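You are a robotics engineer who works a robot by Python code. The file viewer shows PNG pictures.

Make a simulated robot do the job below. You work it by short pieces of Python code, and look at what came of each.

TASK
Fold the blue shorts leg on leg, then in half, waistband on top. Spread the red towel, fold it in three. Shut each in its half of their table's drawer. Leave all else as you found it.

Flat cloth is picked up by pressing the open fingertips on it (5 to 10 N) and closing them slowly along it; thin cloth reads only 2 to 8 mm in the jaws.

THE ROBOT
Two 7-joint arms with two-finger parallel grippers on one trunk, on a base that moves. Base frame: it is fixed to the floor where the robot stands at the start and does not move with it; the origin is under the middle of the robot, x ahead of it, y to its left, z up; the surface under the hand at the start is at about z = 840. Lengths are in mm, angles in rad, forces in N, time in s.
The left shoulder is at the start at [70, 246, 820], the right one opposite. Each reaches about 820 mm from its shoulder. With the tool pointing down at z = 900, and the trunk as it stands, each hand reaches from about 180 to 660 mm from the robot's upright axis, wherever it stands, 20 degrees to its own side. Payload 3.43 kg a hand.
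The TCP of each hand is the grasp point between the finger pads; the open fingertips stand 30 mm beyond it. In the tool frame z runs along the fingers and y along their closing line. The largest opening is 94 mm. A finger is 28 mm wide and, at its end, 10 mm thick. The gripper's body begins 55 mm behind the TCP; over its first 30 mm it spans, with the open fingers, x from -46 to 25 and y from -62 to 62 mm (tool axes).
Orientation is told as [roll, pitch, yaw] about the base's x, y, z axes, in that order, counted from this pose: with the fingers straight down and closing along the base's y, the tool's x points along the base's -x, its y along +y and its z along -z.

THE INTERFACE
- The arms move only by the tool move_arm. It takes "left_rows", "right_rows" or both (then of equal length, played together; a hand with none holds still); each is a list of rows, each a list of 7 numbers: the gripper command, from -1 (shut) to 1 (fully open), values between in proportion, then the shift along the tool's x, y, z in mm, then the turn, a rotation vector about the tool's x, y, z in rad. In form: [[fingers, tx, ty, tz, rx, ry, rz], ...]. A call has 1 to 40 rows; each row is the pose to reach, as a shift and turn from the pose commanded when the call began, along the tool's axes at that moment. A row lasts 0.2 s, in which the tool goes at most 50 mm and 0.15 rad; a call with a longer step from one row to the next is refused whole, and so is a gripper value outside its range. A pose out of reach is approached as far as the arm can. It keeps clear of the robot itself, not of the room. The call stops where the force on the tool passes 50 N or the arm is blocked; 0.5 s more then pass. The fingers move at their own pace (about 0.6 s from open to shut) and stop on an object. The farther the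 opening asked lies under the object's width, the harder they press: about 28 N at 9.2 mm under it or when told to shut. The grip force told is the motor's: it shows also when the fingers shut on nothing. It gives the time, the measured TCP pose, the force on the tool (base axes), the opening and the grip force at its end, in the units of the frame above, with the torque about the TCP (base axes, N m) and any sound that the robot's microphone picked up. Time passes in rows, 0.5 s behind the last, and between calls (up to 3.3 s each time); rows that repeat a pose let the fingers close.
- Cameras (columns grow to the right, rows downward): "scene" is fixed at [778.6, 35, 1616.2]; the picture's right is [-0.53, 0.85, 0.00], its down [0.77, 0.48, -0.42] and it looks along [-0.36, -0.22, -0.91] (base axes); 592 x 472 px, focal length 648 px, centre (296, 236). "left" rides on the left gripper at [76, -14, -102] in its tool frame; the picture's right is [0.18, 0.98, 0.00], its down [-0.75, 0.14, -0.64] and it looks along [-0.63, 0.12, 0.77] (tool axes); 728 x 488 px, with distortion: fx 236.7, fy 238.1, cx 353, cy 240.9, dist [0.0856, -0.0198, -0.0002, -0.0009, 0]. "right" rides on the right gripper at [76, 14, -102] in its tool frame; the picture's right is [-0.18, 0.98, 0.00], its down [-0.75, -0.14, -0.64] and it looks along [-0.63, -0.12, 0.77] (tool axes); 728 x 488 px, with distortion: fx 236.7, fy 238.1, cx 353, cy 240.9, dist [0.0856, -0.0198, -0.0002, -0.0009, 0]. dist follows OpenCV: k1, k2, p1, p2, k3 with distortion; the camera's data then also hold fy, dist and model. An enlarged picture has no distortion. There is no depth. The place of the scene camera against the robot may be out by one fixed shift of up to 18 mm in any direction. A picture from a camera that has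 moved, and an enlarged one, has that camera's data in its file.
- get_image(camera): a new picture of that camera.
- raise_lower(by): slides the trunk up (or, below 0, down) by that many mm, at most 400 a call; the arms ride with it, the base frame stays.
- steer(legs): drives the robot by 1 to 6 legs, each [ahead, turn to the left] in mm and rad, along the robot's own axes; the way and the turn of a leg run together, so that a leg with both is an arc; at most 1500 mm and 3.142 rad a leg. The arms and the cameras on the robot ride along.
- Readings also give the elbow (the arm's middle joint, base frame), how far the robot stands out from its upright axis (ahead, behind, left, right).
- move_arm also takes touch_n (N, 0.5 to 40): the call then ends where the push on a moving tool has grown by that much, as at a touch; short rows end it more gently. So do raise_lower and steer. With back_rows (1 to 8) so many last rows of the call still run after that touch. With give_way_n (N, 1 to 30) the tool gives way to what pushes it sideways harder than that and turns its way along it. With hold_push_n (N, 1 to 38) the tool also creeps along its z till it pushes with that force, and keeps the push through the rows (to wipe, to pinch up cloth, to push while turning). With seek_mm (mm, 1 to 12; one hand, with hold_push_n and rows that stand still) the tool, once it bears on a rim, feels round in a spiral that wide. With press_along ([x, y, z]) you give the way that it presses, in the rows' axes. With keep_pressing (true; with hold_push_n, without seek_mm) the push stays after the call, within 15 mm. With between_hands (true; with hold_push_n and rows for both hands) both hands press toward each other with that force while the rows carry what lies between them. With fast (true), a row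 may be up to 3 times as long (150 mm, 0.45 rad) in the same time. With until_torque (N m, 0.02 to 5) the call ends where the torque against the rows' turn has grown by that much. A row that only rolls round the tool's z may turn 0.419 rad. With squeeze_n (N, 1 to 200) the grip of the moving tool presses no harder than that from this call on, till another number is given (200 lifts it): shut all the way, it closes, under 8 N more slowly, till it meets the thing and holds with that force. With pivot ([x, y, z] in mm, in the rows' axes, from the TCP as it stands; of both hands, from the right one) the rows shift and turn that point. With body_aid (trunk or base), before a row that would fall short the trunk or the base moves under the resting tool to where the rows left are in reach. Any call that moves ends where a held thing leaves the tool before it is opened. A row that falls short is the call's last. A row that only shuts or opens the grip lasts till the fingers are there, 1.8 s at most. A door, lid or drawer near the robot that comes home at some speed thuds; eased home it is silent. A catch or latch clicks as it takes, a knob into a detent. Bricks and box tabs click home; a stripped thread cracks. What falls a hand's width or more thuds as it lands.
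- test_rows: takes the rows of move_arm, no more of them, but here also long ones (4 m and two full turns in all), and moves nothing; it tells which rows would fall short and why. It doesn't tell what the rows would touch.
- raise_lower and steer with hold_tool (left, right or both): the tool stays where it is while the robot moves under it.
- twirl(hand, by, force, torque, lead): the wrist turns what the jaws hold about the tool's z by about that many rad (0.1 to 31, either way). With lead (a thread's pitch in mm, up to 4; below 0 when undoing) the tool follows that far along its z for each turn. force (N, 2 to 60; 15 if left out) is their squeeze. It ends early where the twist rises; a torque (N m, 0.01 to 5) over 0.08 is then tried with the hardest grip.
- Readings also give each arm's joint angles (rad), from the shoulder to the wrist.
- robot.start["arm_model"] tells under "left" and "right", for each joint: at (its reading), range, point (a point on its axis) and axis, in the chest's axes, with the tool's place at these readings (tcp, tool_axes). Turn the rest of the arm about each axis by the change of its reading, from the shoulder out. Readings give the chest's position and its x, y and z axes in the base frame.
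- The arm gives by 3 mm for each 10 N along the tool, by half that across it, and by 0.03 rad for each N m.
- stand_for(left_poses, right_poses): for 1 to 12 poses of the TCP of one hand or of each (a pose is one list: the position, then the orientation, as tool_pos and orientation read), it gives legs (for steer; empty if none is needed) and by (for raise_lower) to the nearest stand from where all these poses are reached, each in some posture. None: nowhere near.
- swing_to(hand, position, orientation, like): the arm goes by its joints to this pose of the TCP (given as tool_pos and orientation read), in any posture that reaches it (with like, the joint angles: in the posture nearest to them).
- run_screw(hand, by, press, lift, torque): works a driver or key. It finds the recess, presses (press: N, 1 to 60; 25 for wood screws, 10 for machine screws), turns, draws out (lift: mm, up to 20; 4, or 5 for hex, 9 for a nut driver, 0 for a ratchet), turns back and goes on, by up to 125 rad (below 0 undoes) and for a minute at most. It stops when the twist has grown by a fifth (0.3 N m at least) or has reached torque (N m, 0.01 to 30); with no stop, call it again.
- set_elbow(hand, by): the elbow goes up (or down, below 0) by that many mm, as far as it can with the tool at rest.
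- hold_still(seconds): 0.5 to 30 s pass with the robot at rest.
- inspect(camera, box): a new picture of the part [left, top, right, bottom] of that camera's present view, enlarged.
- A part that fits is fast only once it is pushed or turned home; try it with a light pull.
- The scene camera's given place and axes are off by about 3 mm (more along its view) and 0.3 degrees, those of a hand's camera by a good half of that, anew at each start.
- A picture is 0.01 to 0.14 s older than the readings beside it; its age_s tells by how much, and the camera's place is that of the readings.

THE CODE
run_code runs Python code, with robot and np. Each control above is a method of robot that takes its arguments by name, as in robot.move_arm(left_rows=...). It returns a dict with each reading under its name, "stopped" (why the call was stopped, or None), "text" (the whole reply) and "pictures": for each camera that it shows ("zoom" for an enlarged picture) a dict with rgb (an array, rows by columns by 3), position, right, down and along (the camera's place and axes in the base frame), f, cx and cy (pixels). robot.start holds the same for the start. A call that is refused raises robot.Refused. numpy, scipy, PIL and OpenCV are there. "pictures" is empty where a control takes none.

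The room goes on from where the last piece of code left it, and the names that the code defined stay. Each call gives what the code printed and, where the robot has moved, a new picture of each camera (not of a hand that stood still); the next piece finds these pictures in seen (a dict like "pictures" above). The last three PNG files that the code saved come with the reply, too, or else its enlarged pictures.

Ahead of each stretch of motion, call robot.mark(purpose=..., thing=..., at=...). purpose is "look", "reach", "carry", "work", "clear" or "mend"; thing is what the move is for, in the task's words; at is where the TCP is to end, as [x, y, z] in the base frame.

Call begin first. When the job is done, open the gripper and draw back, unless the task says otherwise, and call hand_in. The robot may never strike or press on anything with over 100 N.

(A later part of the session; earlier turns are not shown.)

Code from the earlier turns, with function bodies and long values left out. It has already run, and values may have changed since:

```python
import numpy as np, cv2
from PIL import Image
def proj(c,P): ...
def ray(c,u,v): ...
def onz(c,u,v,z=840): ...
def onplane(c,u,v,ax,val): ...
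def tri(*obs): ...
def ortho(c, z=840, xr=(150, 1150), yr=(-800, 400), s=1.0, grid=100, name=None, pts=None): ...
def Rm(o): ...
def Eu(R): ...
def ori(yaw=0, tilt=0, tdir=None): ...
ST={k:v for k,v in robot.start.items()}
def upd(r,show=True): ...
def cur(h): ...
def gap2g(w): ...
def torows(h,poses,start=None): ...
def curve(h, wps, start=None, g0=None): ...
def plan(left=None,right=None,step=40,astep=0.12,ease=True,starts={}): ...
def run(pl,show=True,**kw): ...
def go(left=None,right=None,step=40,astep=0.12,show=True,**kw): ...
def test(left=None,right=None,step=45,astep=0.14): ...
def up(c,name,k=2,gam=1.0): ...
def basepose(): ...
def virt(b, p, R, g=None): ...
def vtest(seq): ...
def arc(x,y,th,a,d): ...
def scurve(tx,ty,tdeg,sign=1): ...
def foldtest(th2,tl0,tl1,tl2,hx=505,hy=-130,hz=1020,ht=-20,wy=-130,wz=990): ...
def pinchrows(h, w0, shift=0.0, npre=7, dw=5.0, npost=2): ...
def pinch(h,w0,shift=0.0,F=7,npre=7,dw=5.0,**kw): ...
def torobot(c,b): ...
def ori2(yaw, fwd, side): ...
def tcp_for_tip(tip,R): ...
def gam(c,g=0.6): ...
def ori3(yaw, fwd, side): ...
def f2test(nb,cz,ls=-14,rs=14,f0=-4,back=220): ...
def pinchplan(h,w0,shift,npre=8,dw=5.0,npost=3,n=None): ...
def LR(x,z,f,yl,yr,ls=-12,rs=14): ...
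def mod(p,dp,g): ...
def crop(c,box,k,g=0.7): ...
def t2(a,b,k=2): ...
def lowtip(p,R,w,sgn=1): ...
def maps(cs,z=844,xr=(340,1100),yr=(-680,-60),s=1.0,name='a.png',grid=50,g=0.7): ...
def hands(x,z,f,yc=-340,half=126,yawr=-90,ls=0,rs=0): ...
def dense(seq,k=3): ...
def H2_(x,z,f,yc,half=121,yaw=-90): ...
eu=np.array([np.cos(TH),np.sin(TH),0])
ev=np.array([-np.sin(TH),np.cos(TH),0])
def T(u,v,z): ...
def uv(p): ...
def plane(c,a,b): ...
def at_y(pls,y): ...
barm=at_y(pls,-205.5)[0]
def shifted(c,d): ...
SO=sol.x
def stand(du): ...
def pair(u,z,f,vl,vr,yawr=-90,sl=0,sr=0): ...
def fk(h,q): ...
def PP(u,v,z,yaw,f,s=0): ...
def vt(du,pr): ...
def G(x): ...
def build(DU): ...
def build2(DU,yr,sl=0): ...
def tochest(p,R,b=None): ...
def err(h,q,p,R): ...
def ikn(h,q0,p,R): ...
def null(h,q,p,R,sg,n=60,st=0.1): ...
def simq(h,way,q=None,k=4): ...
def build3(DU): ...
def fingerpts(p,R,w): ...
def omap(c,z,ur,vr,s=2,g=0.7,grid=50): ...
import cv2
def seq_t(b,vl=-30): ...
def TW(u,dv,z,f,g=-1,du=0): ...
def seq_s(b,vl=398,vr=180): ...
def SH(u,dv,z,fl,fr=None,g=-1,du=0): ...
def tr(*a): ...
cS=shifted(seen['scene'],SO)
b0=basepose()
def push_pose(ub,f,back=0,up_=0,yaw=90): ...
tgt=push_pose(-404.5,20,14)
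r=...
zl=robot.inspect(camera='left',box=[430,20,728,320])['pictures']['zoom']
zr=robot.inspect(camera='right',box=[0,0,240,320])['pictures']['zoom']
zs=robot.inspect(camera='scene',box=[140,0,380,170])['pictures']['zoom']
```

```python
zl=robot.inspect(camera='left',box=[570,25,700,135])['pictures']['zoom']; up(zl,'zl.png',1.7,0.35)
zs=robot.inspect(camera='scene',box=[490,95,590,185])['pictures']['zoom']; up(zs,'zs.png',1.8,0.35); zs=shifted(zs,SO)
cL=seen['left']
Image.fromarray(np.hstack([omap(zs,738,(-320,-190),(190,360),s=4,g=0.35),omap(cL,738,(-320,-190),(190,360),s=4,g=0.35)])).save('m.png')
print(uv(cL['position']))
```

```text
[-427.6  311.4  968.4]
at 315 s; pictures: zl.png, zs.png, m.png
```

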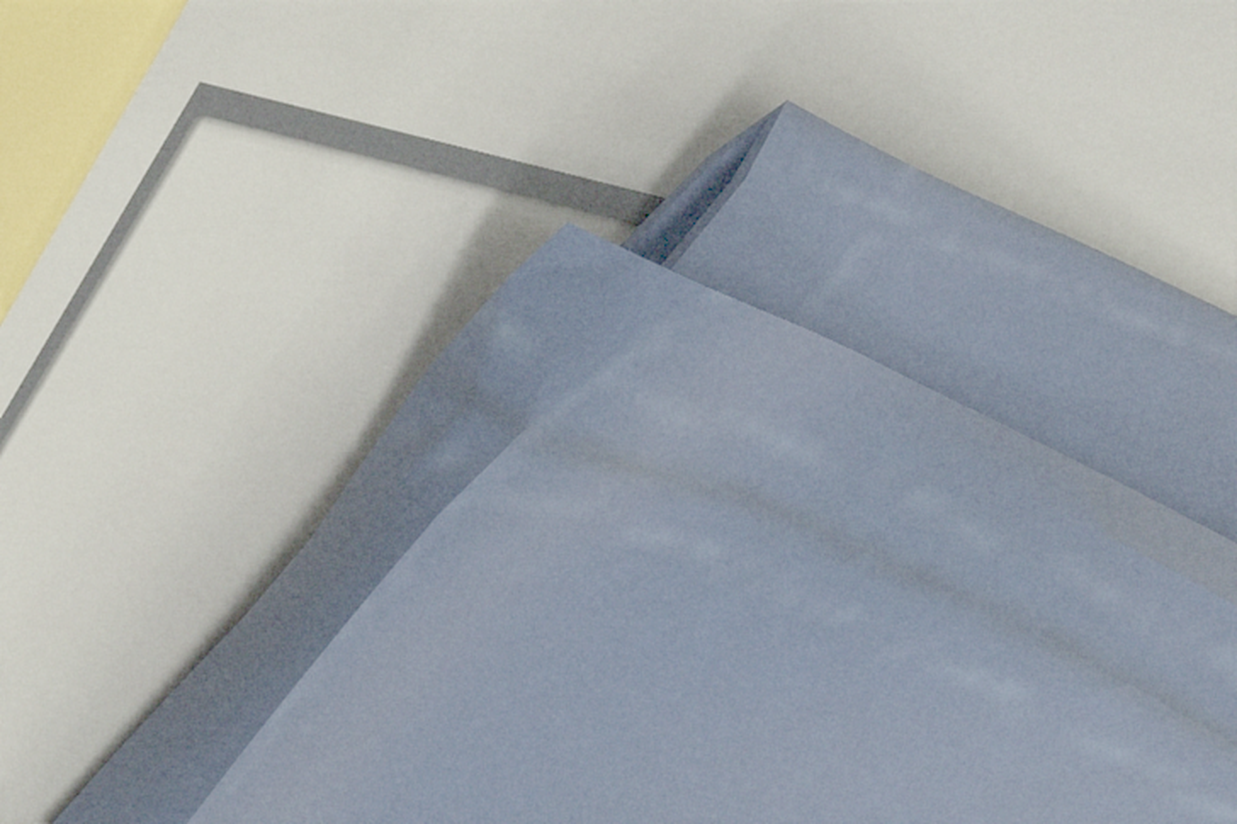

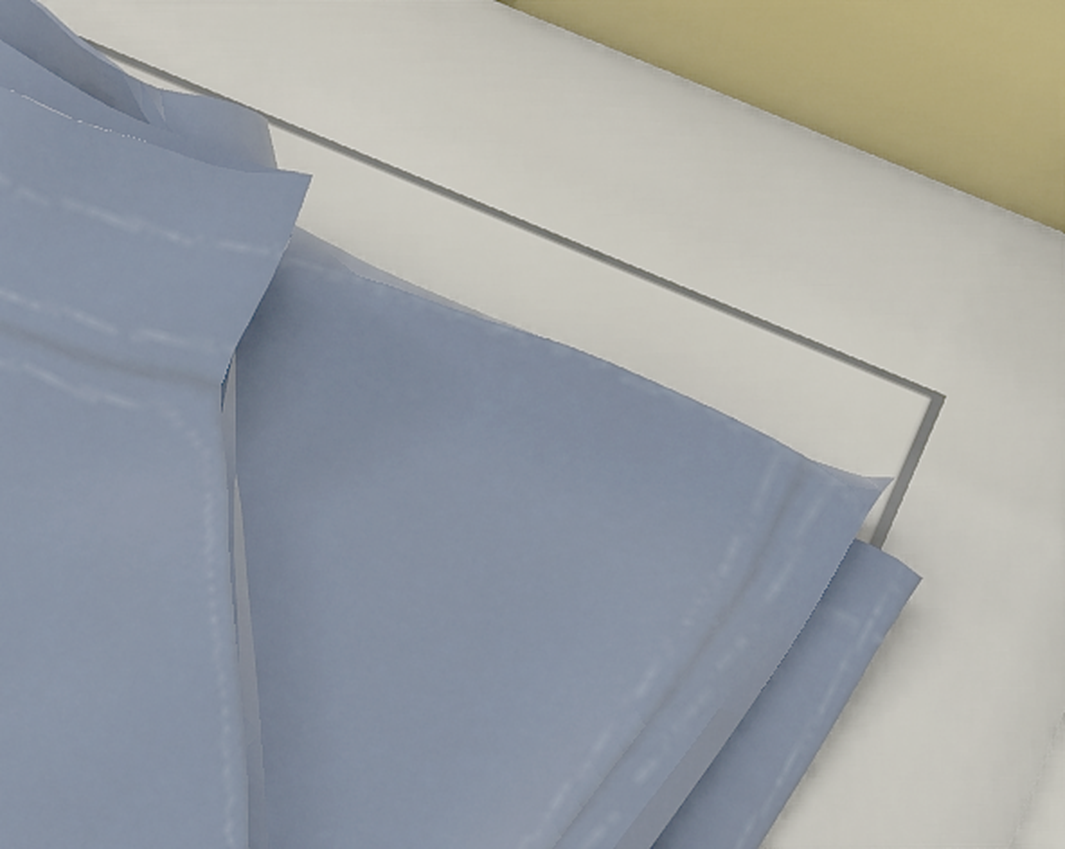

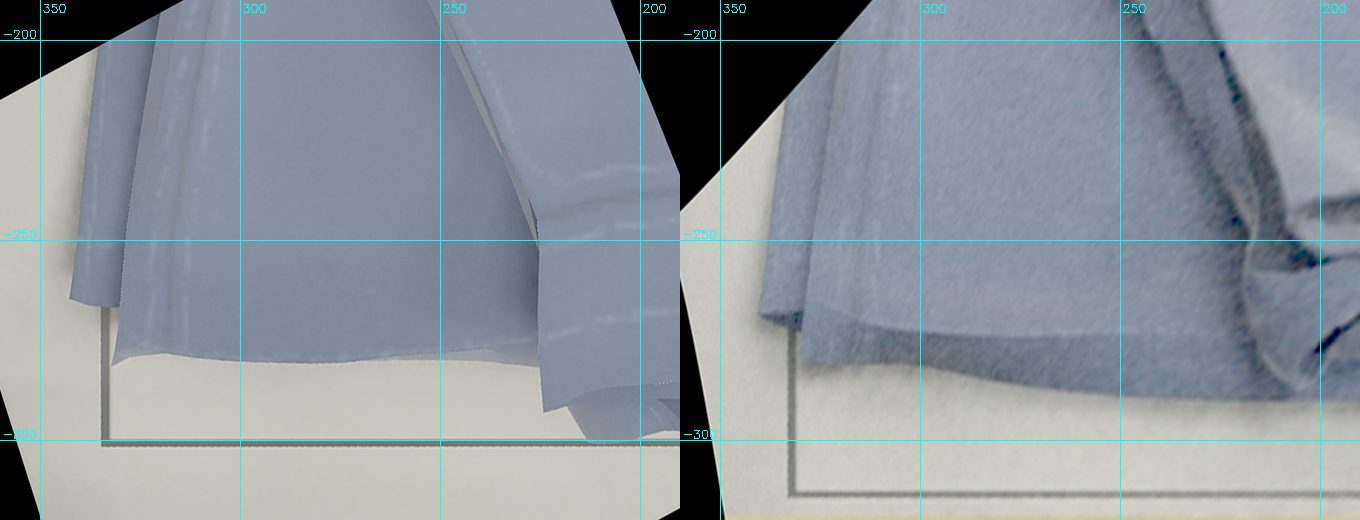

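```python
steps=[6,7,7,10,14,18,22]+[25]*9+[20,14,9,5]
ub=-420.5+np.cumsum(steps); print(ub[-1])
def fl(u): return 20+10*np.clip((u+404.5)/370,0,1)
P={'right':[(*push_pose(u,fl(u)),-1) for u in ub]}
rr=robot.test_rows(right_rows=torows('right',P['right'])); print(len(P['right']),rr['text'])
if 'every row' in rr['text']:
    robot.mark(purpose='work',thing='drawer',at=[float(x) for x in push_pose(-35,30)[0]])
    r=run(P)
    p,R=cur('right'); print(uv(p+30*R[:,2]))
```

```text
-63.5
20 every row is in reach
t=319.8 stopped=None
 left: p=[-74.1, 6.3, 865.0] o=[-0.141, -0.002, -1.51] F=[1.0, -1.3, -1.3] gap=0.0 gf=21.4 elb=[-129.0, 297.0, 1204.0]
 right: p=[277.9, -207.8, 776.4] o=[-0.503, -0.002, 1.639] F=[-5.1, 0.0, -6.5] gap=0.0 gf=21.9 elb=[49.0, -412.0, 1178.0]
 base=[-322.4, -206.9, 0.056] chest=[-321.6, -209.0, 1215.3]
 right joints allow a turn about the tool's z of: [2.967, -3.316] | stops so far: 1
[-73.2   1.  750.1]
at 320 s; pictures: scene, right
```

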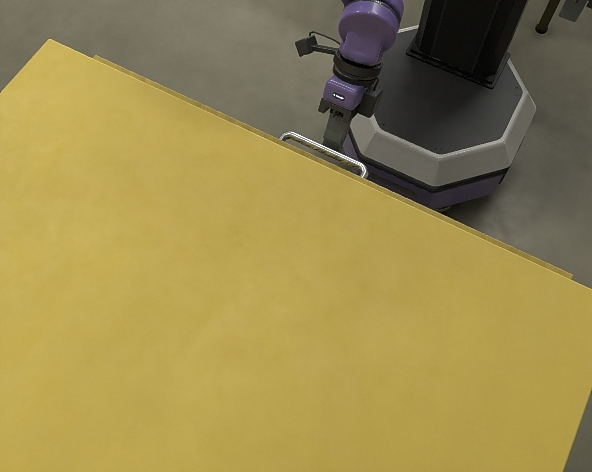

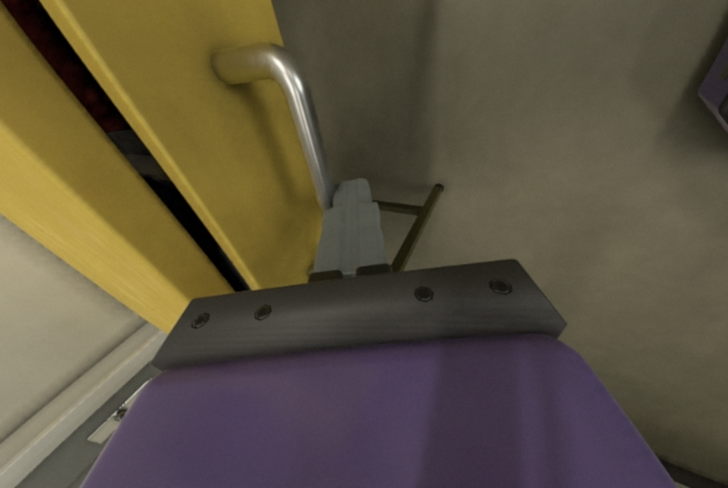

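```python
p,R=cur('right')
P={'right':[(p+d*eu,R,-1) for d in np.arange(4,41,4)]}
robot.mark(purpose='work',thing='drawer',at=[float(x) for x in p+29*eu])
r=run(P,touch_n=8)
p,R=cur('right'); print(uv(p+30*R[:,2]))
```

```text
t=322.6 stopped=stopped in row 10 (right hand): the force on the tool changed by as much as was asked; the commanded pose now lies on the row's line, as far along as the tool got
 left: p=[-74.7, 5.9, 865.3] o=[-0.14, 0.0, -1.51] F=[0.9, -1.6, -0.7] gap=0.0 gf=22.1 elb=[-129.0, 297.0, 1204.0]
 right: p=[311.4, -205.9, 776.5] o=[-0.501, 0.0, 1.637] F=[-4.5, -2.9, -4.1] gap=0.0 gf=22.4 elb=[43.0, -400.0, 1157.0]
 base=[-322.3, -206.9, 0.056] chest=[-322.6, -209.5, 1215.3]
 right joints allow a turn about the tool's z of: [2.967, -2.967] | heard: thud | stops so far: 1 | stopped in row 10 (right hand): the force on the tool changed by as much as was asked; the commanded pose now lies on the row's line, as far along as the tool got
[-39.7   0.8 750.2]
at 323 s; pictures: scene, right
```

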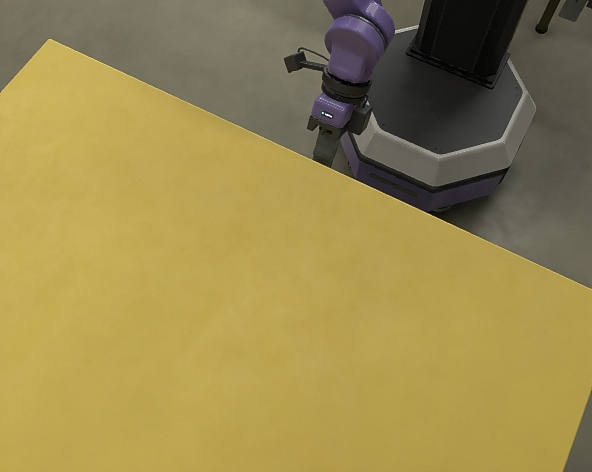

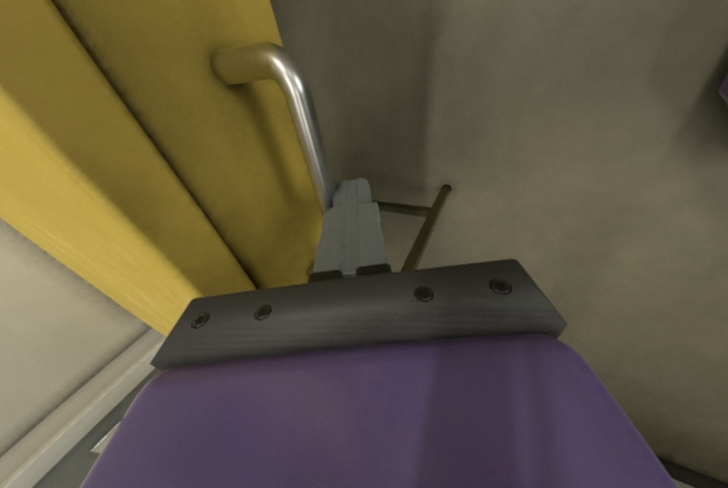

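```python
p,R=cur('right'); pl2,Rl2=cur('left')
Rw=[(p-35*eu+[0,0,8],R,-1),(*PP(-200,-70,860,90,15),1)]
Lw=[(pl2,Rl2,0),(pl2,Rl2,1)]
P=plan(Lw,Rw,step=30)
rr=robot.test_rows(**{h+'_rows':torows(h,P[h]) for h in P}); print(len(P['right']),rr['text'])
if 'every row' in rr['text']:
    robot.mark(purpose='clear',thing='drawer',at=[float(x) for x in Rw[-1][0]])
    r=run(P)
    cR=robot.get_image(camera='right')['pictures']['right']; cL=robot.get_image(camera='left')['pictures']['left']
    for nm,c in(('r.png',cR),('l.png',cL)):
        im=np.array(Image.fromarray((255*(c['rgb']/255.)**0.7).astype(np.uint8)).resize((c['rgb'].shape[1]*2,c['rgb'].shape[0]*2),Image.LANCZOS))
        for v in(-55,-30,0,30,55):
            q=proj(c,barm+v*ev); q=np.array(q).ravel()
            cv2.circle(im,(int(q[0]*2),int(q[1]*2)),2,(255,0,0),-1)
        Image.fromarray(im).save(nm)
```

```text
9 every row is in reach
t=324.9 stopped=None
 left: p=[-74.3, 6.3, 865.0] o=[-0.143, -0.002, -1.51] F=[0.5, -2.0, -0.9] gap=94.0 gf=0.1 elb=[-129.0, 297.0, 1205.0]
 right: p=[161.9, -284.5, 889.1] o=[-0.27, -0.002, 1.63] F=[-0.5, -0.1, -0.6] gap=94.0 gf=0.1 elb=[31.0, -511.0, 1311.0]
 base=[-322.4, -206.9, 0.056] chest=[-322.0, -209.0, 1215.6]
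 left joints allow a turn about the tool's z of: [3.142, -2.793] | right joints allow a turn about the tool's z of: [3.491, -3.142] | stops so far: 1
at 325 s; pictures: scene, right, left, r.png, l.png
```

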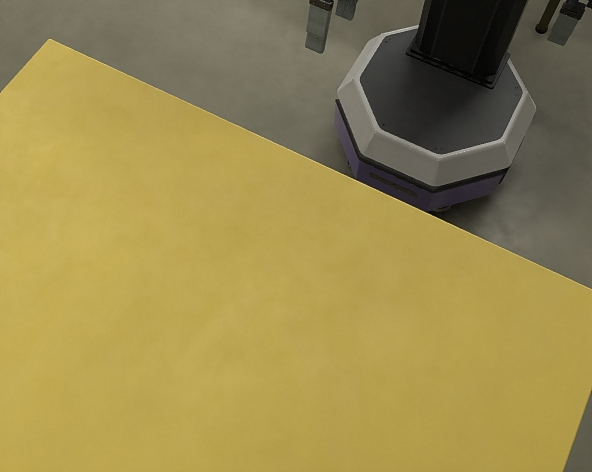

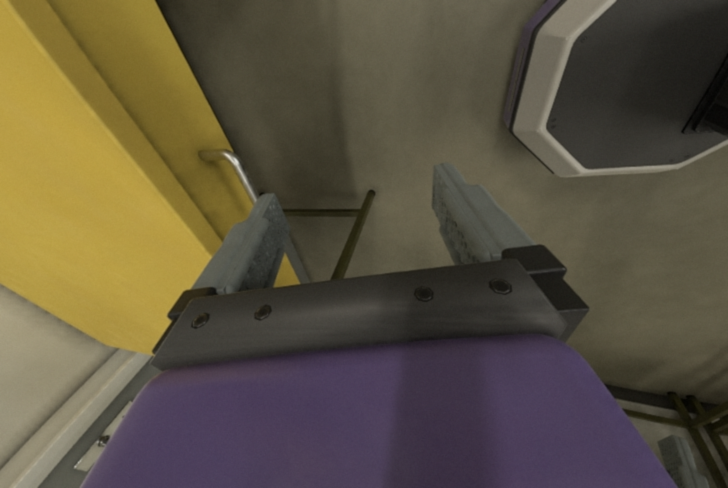

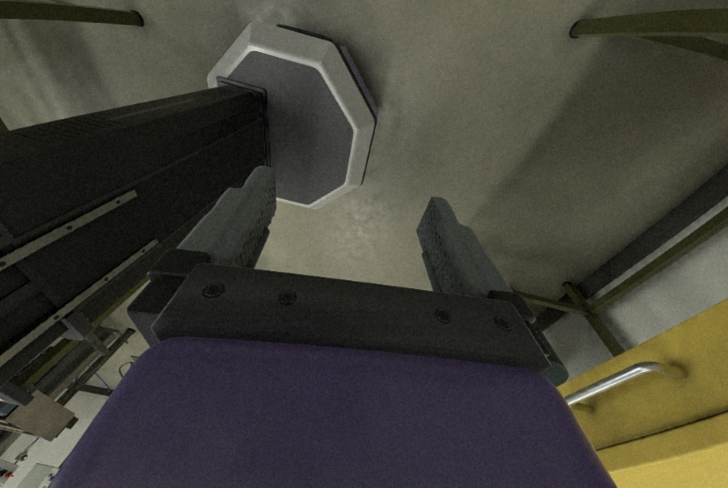

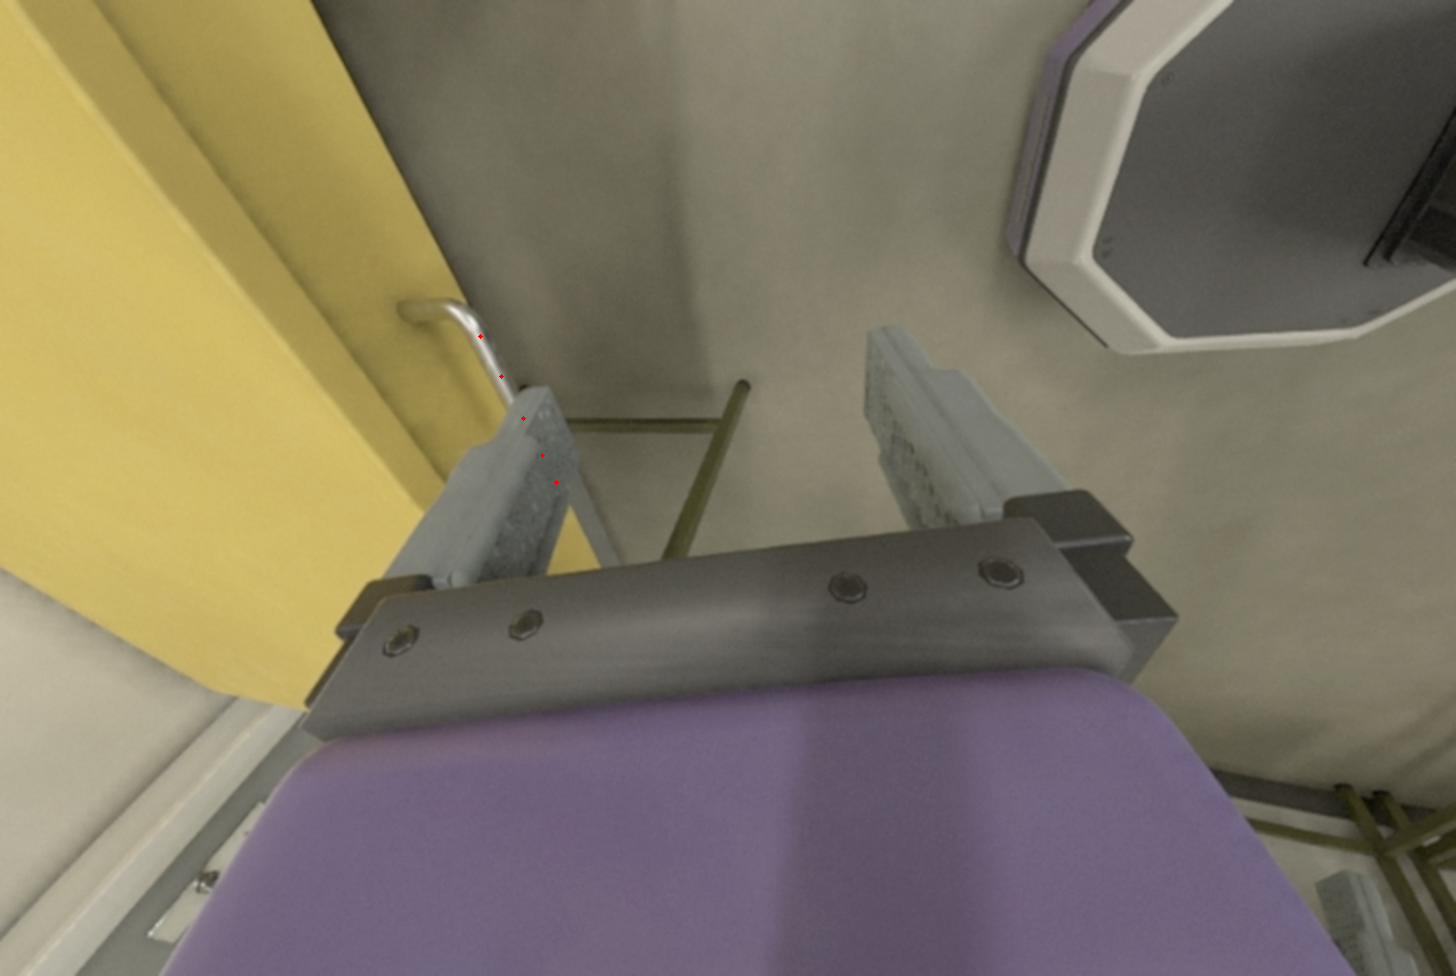

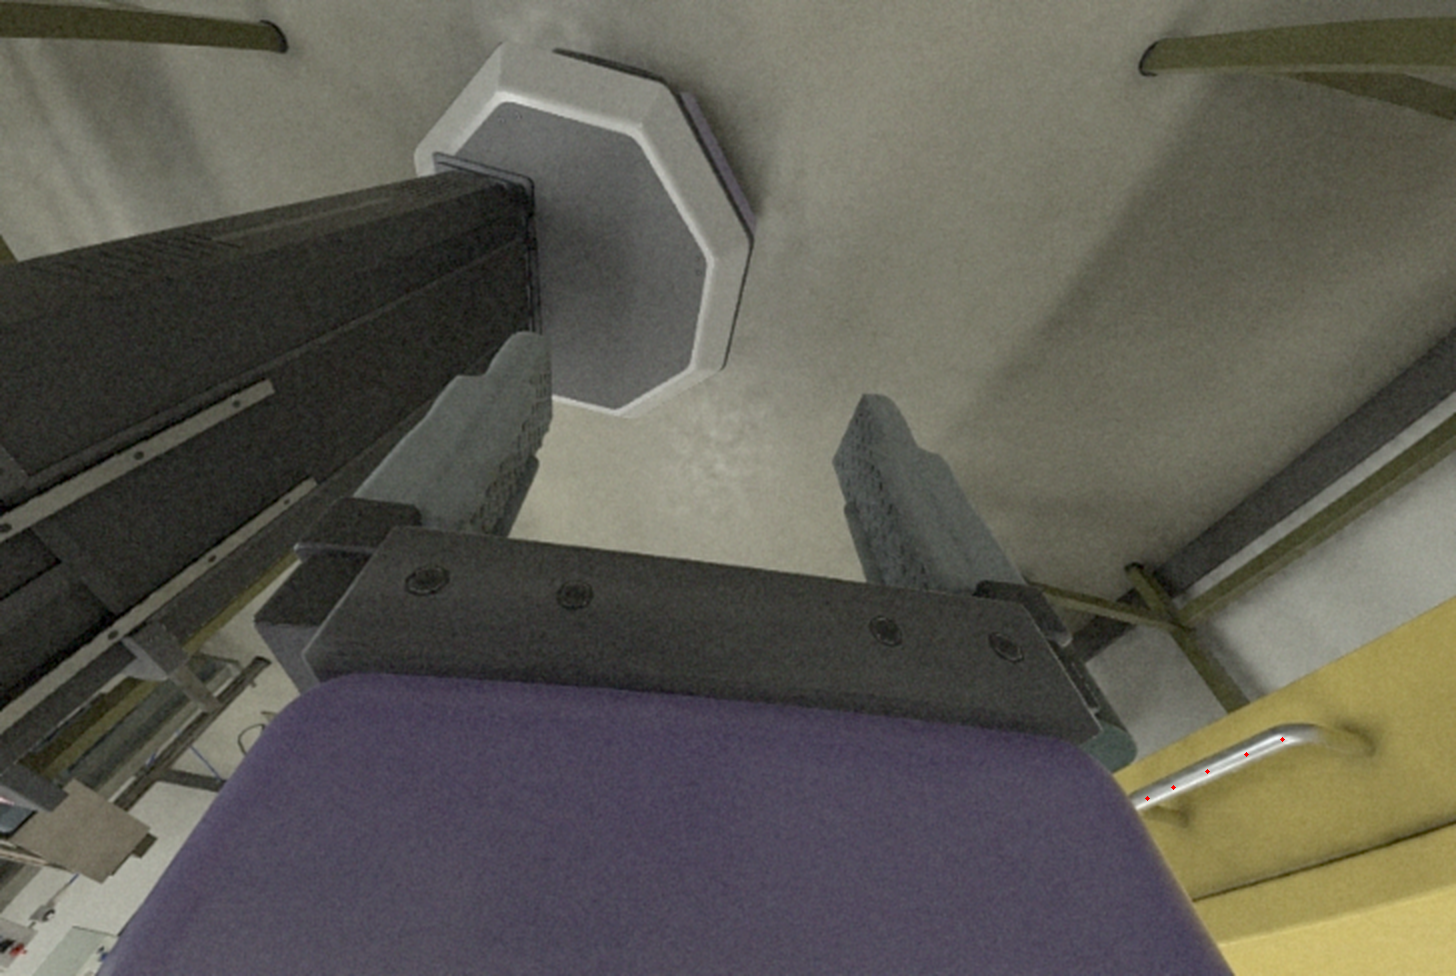

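Request:
hand_in()

```text
Handed in.
```

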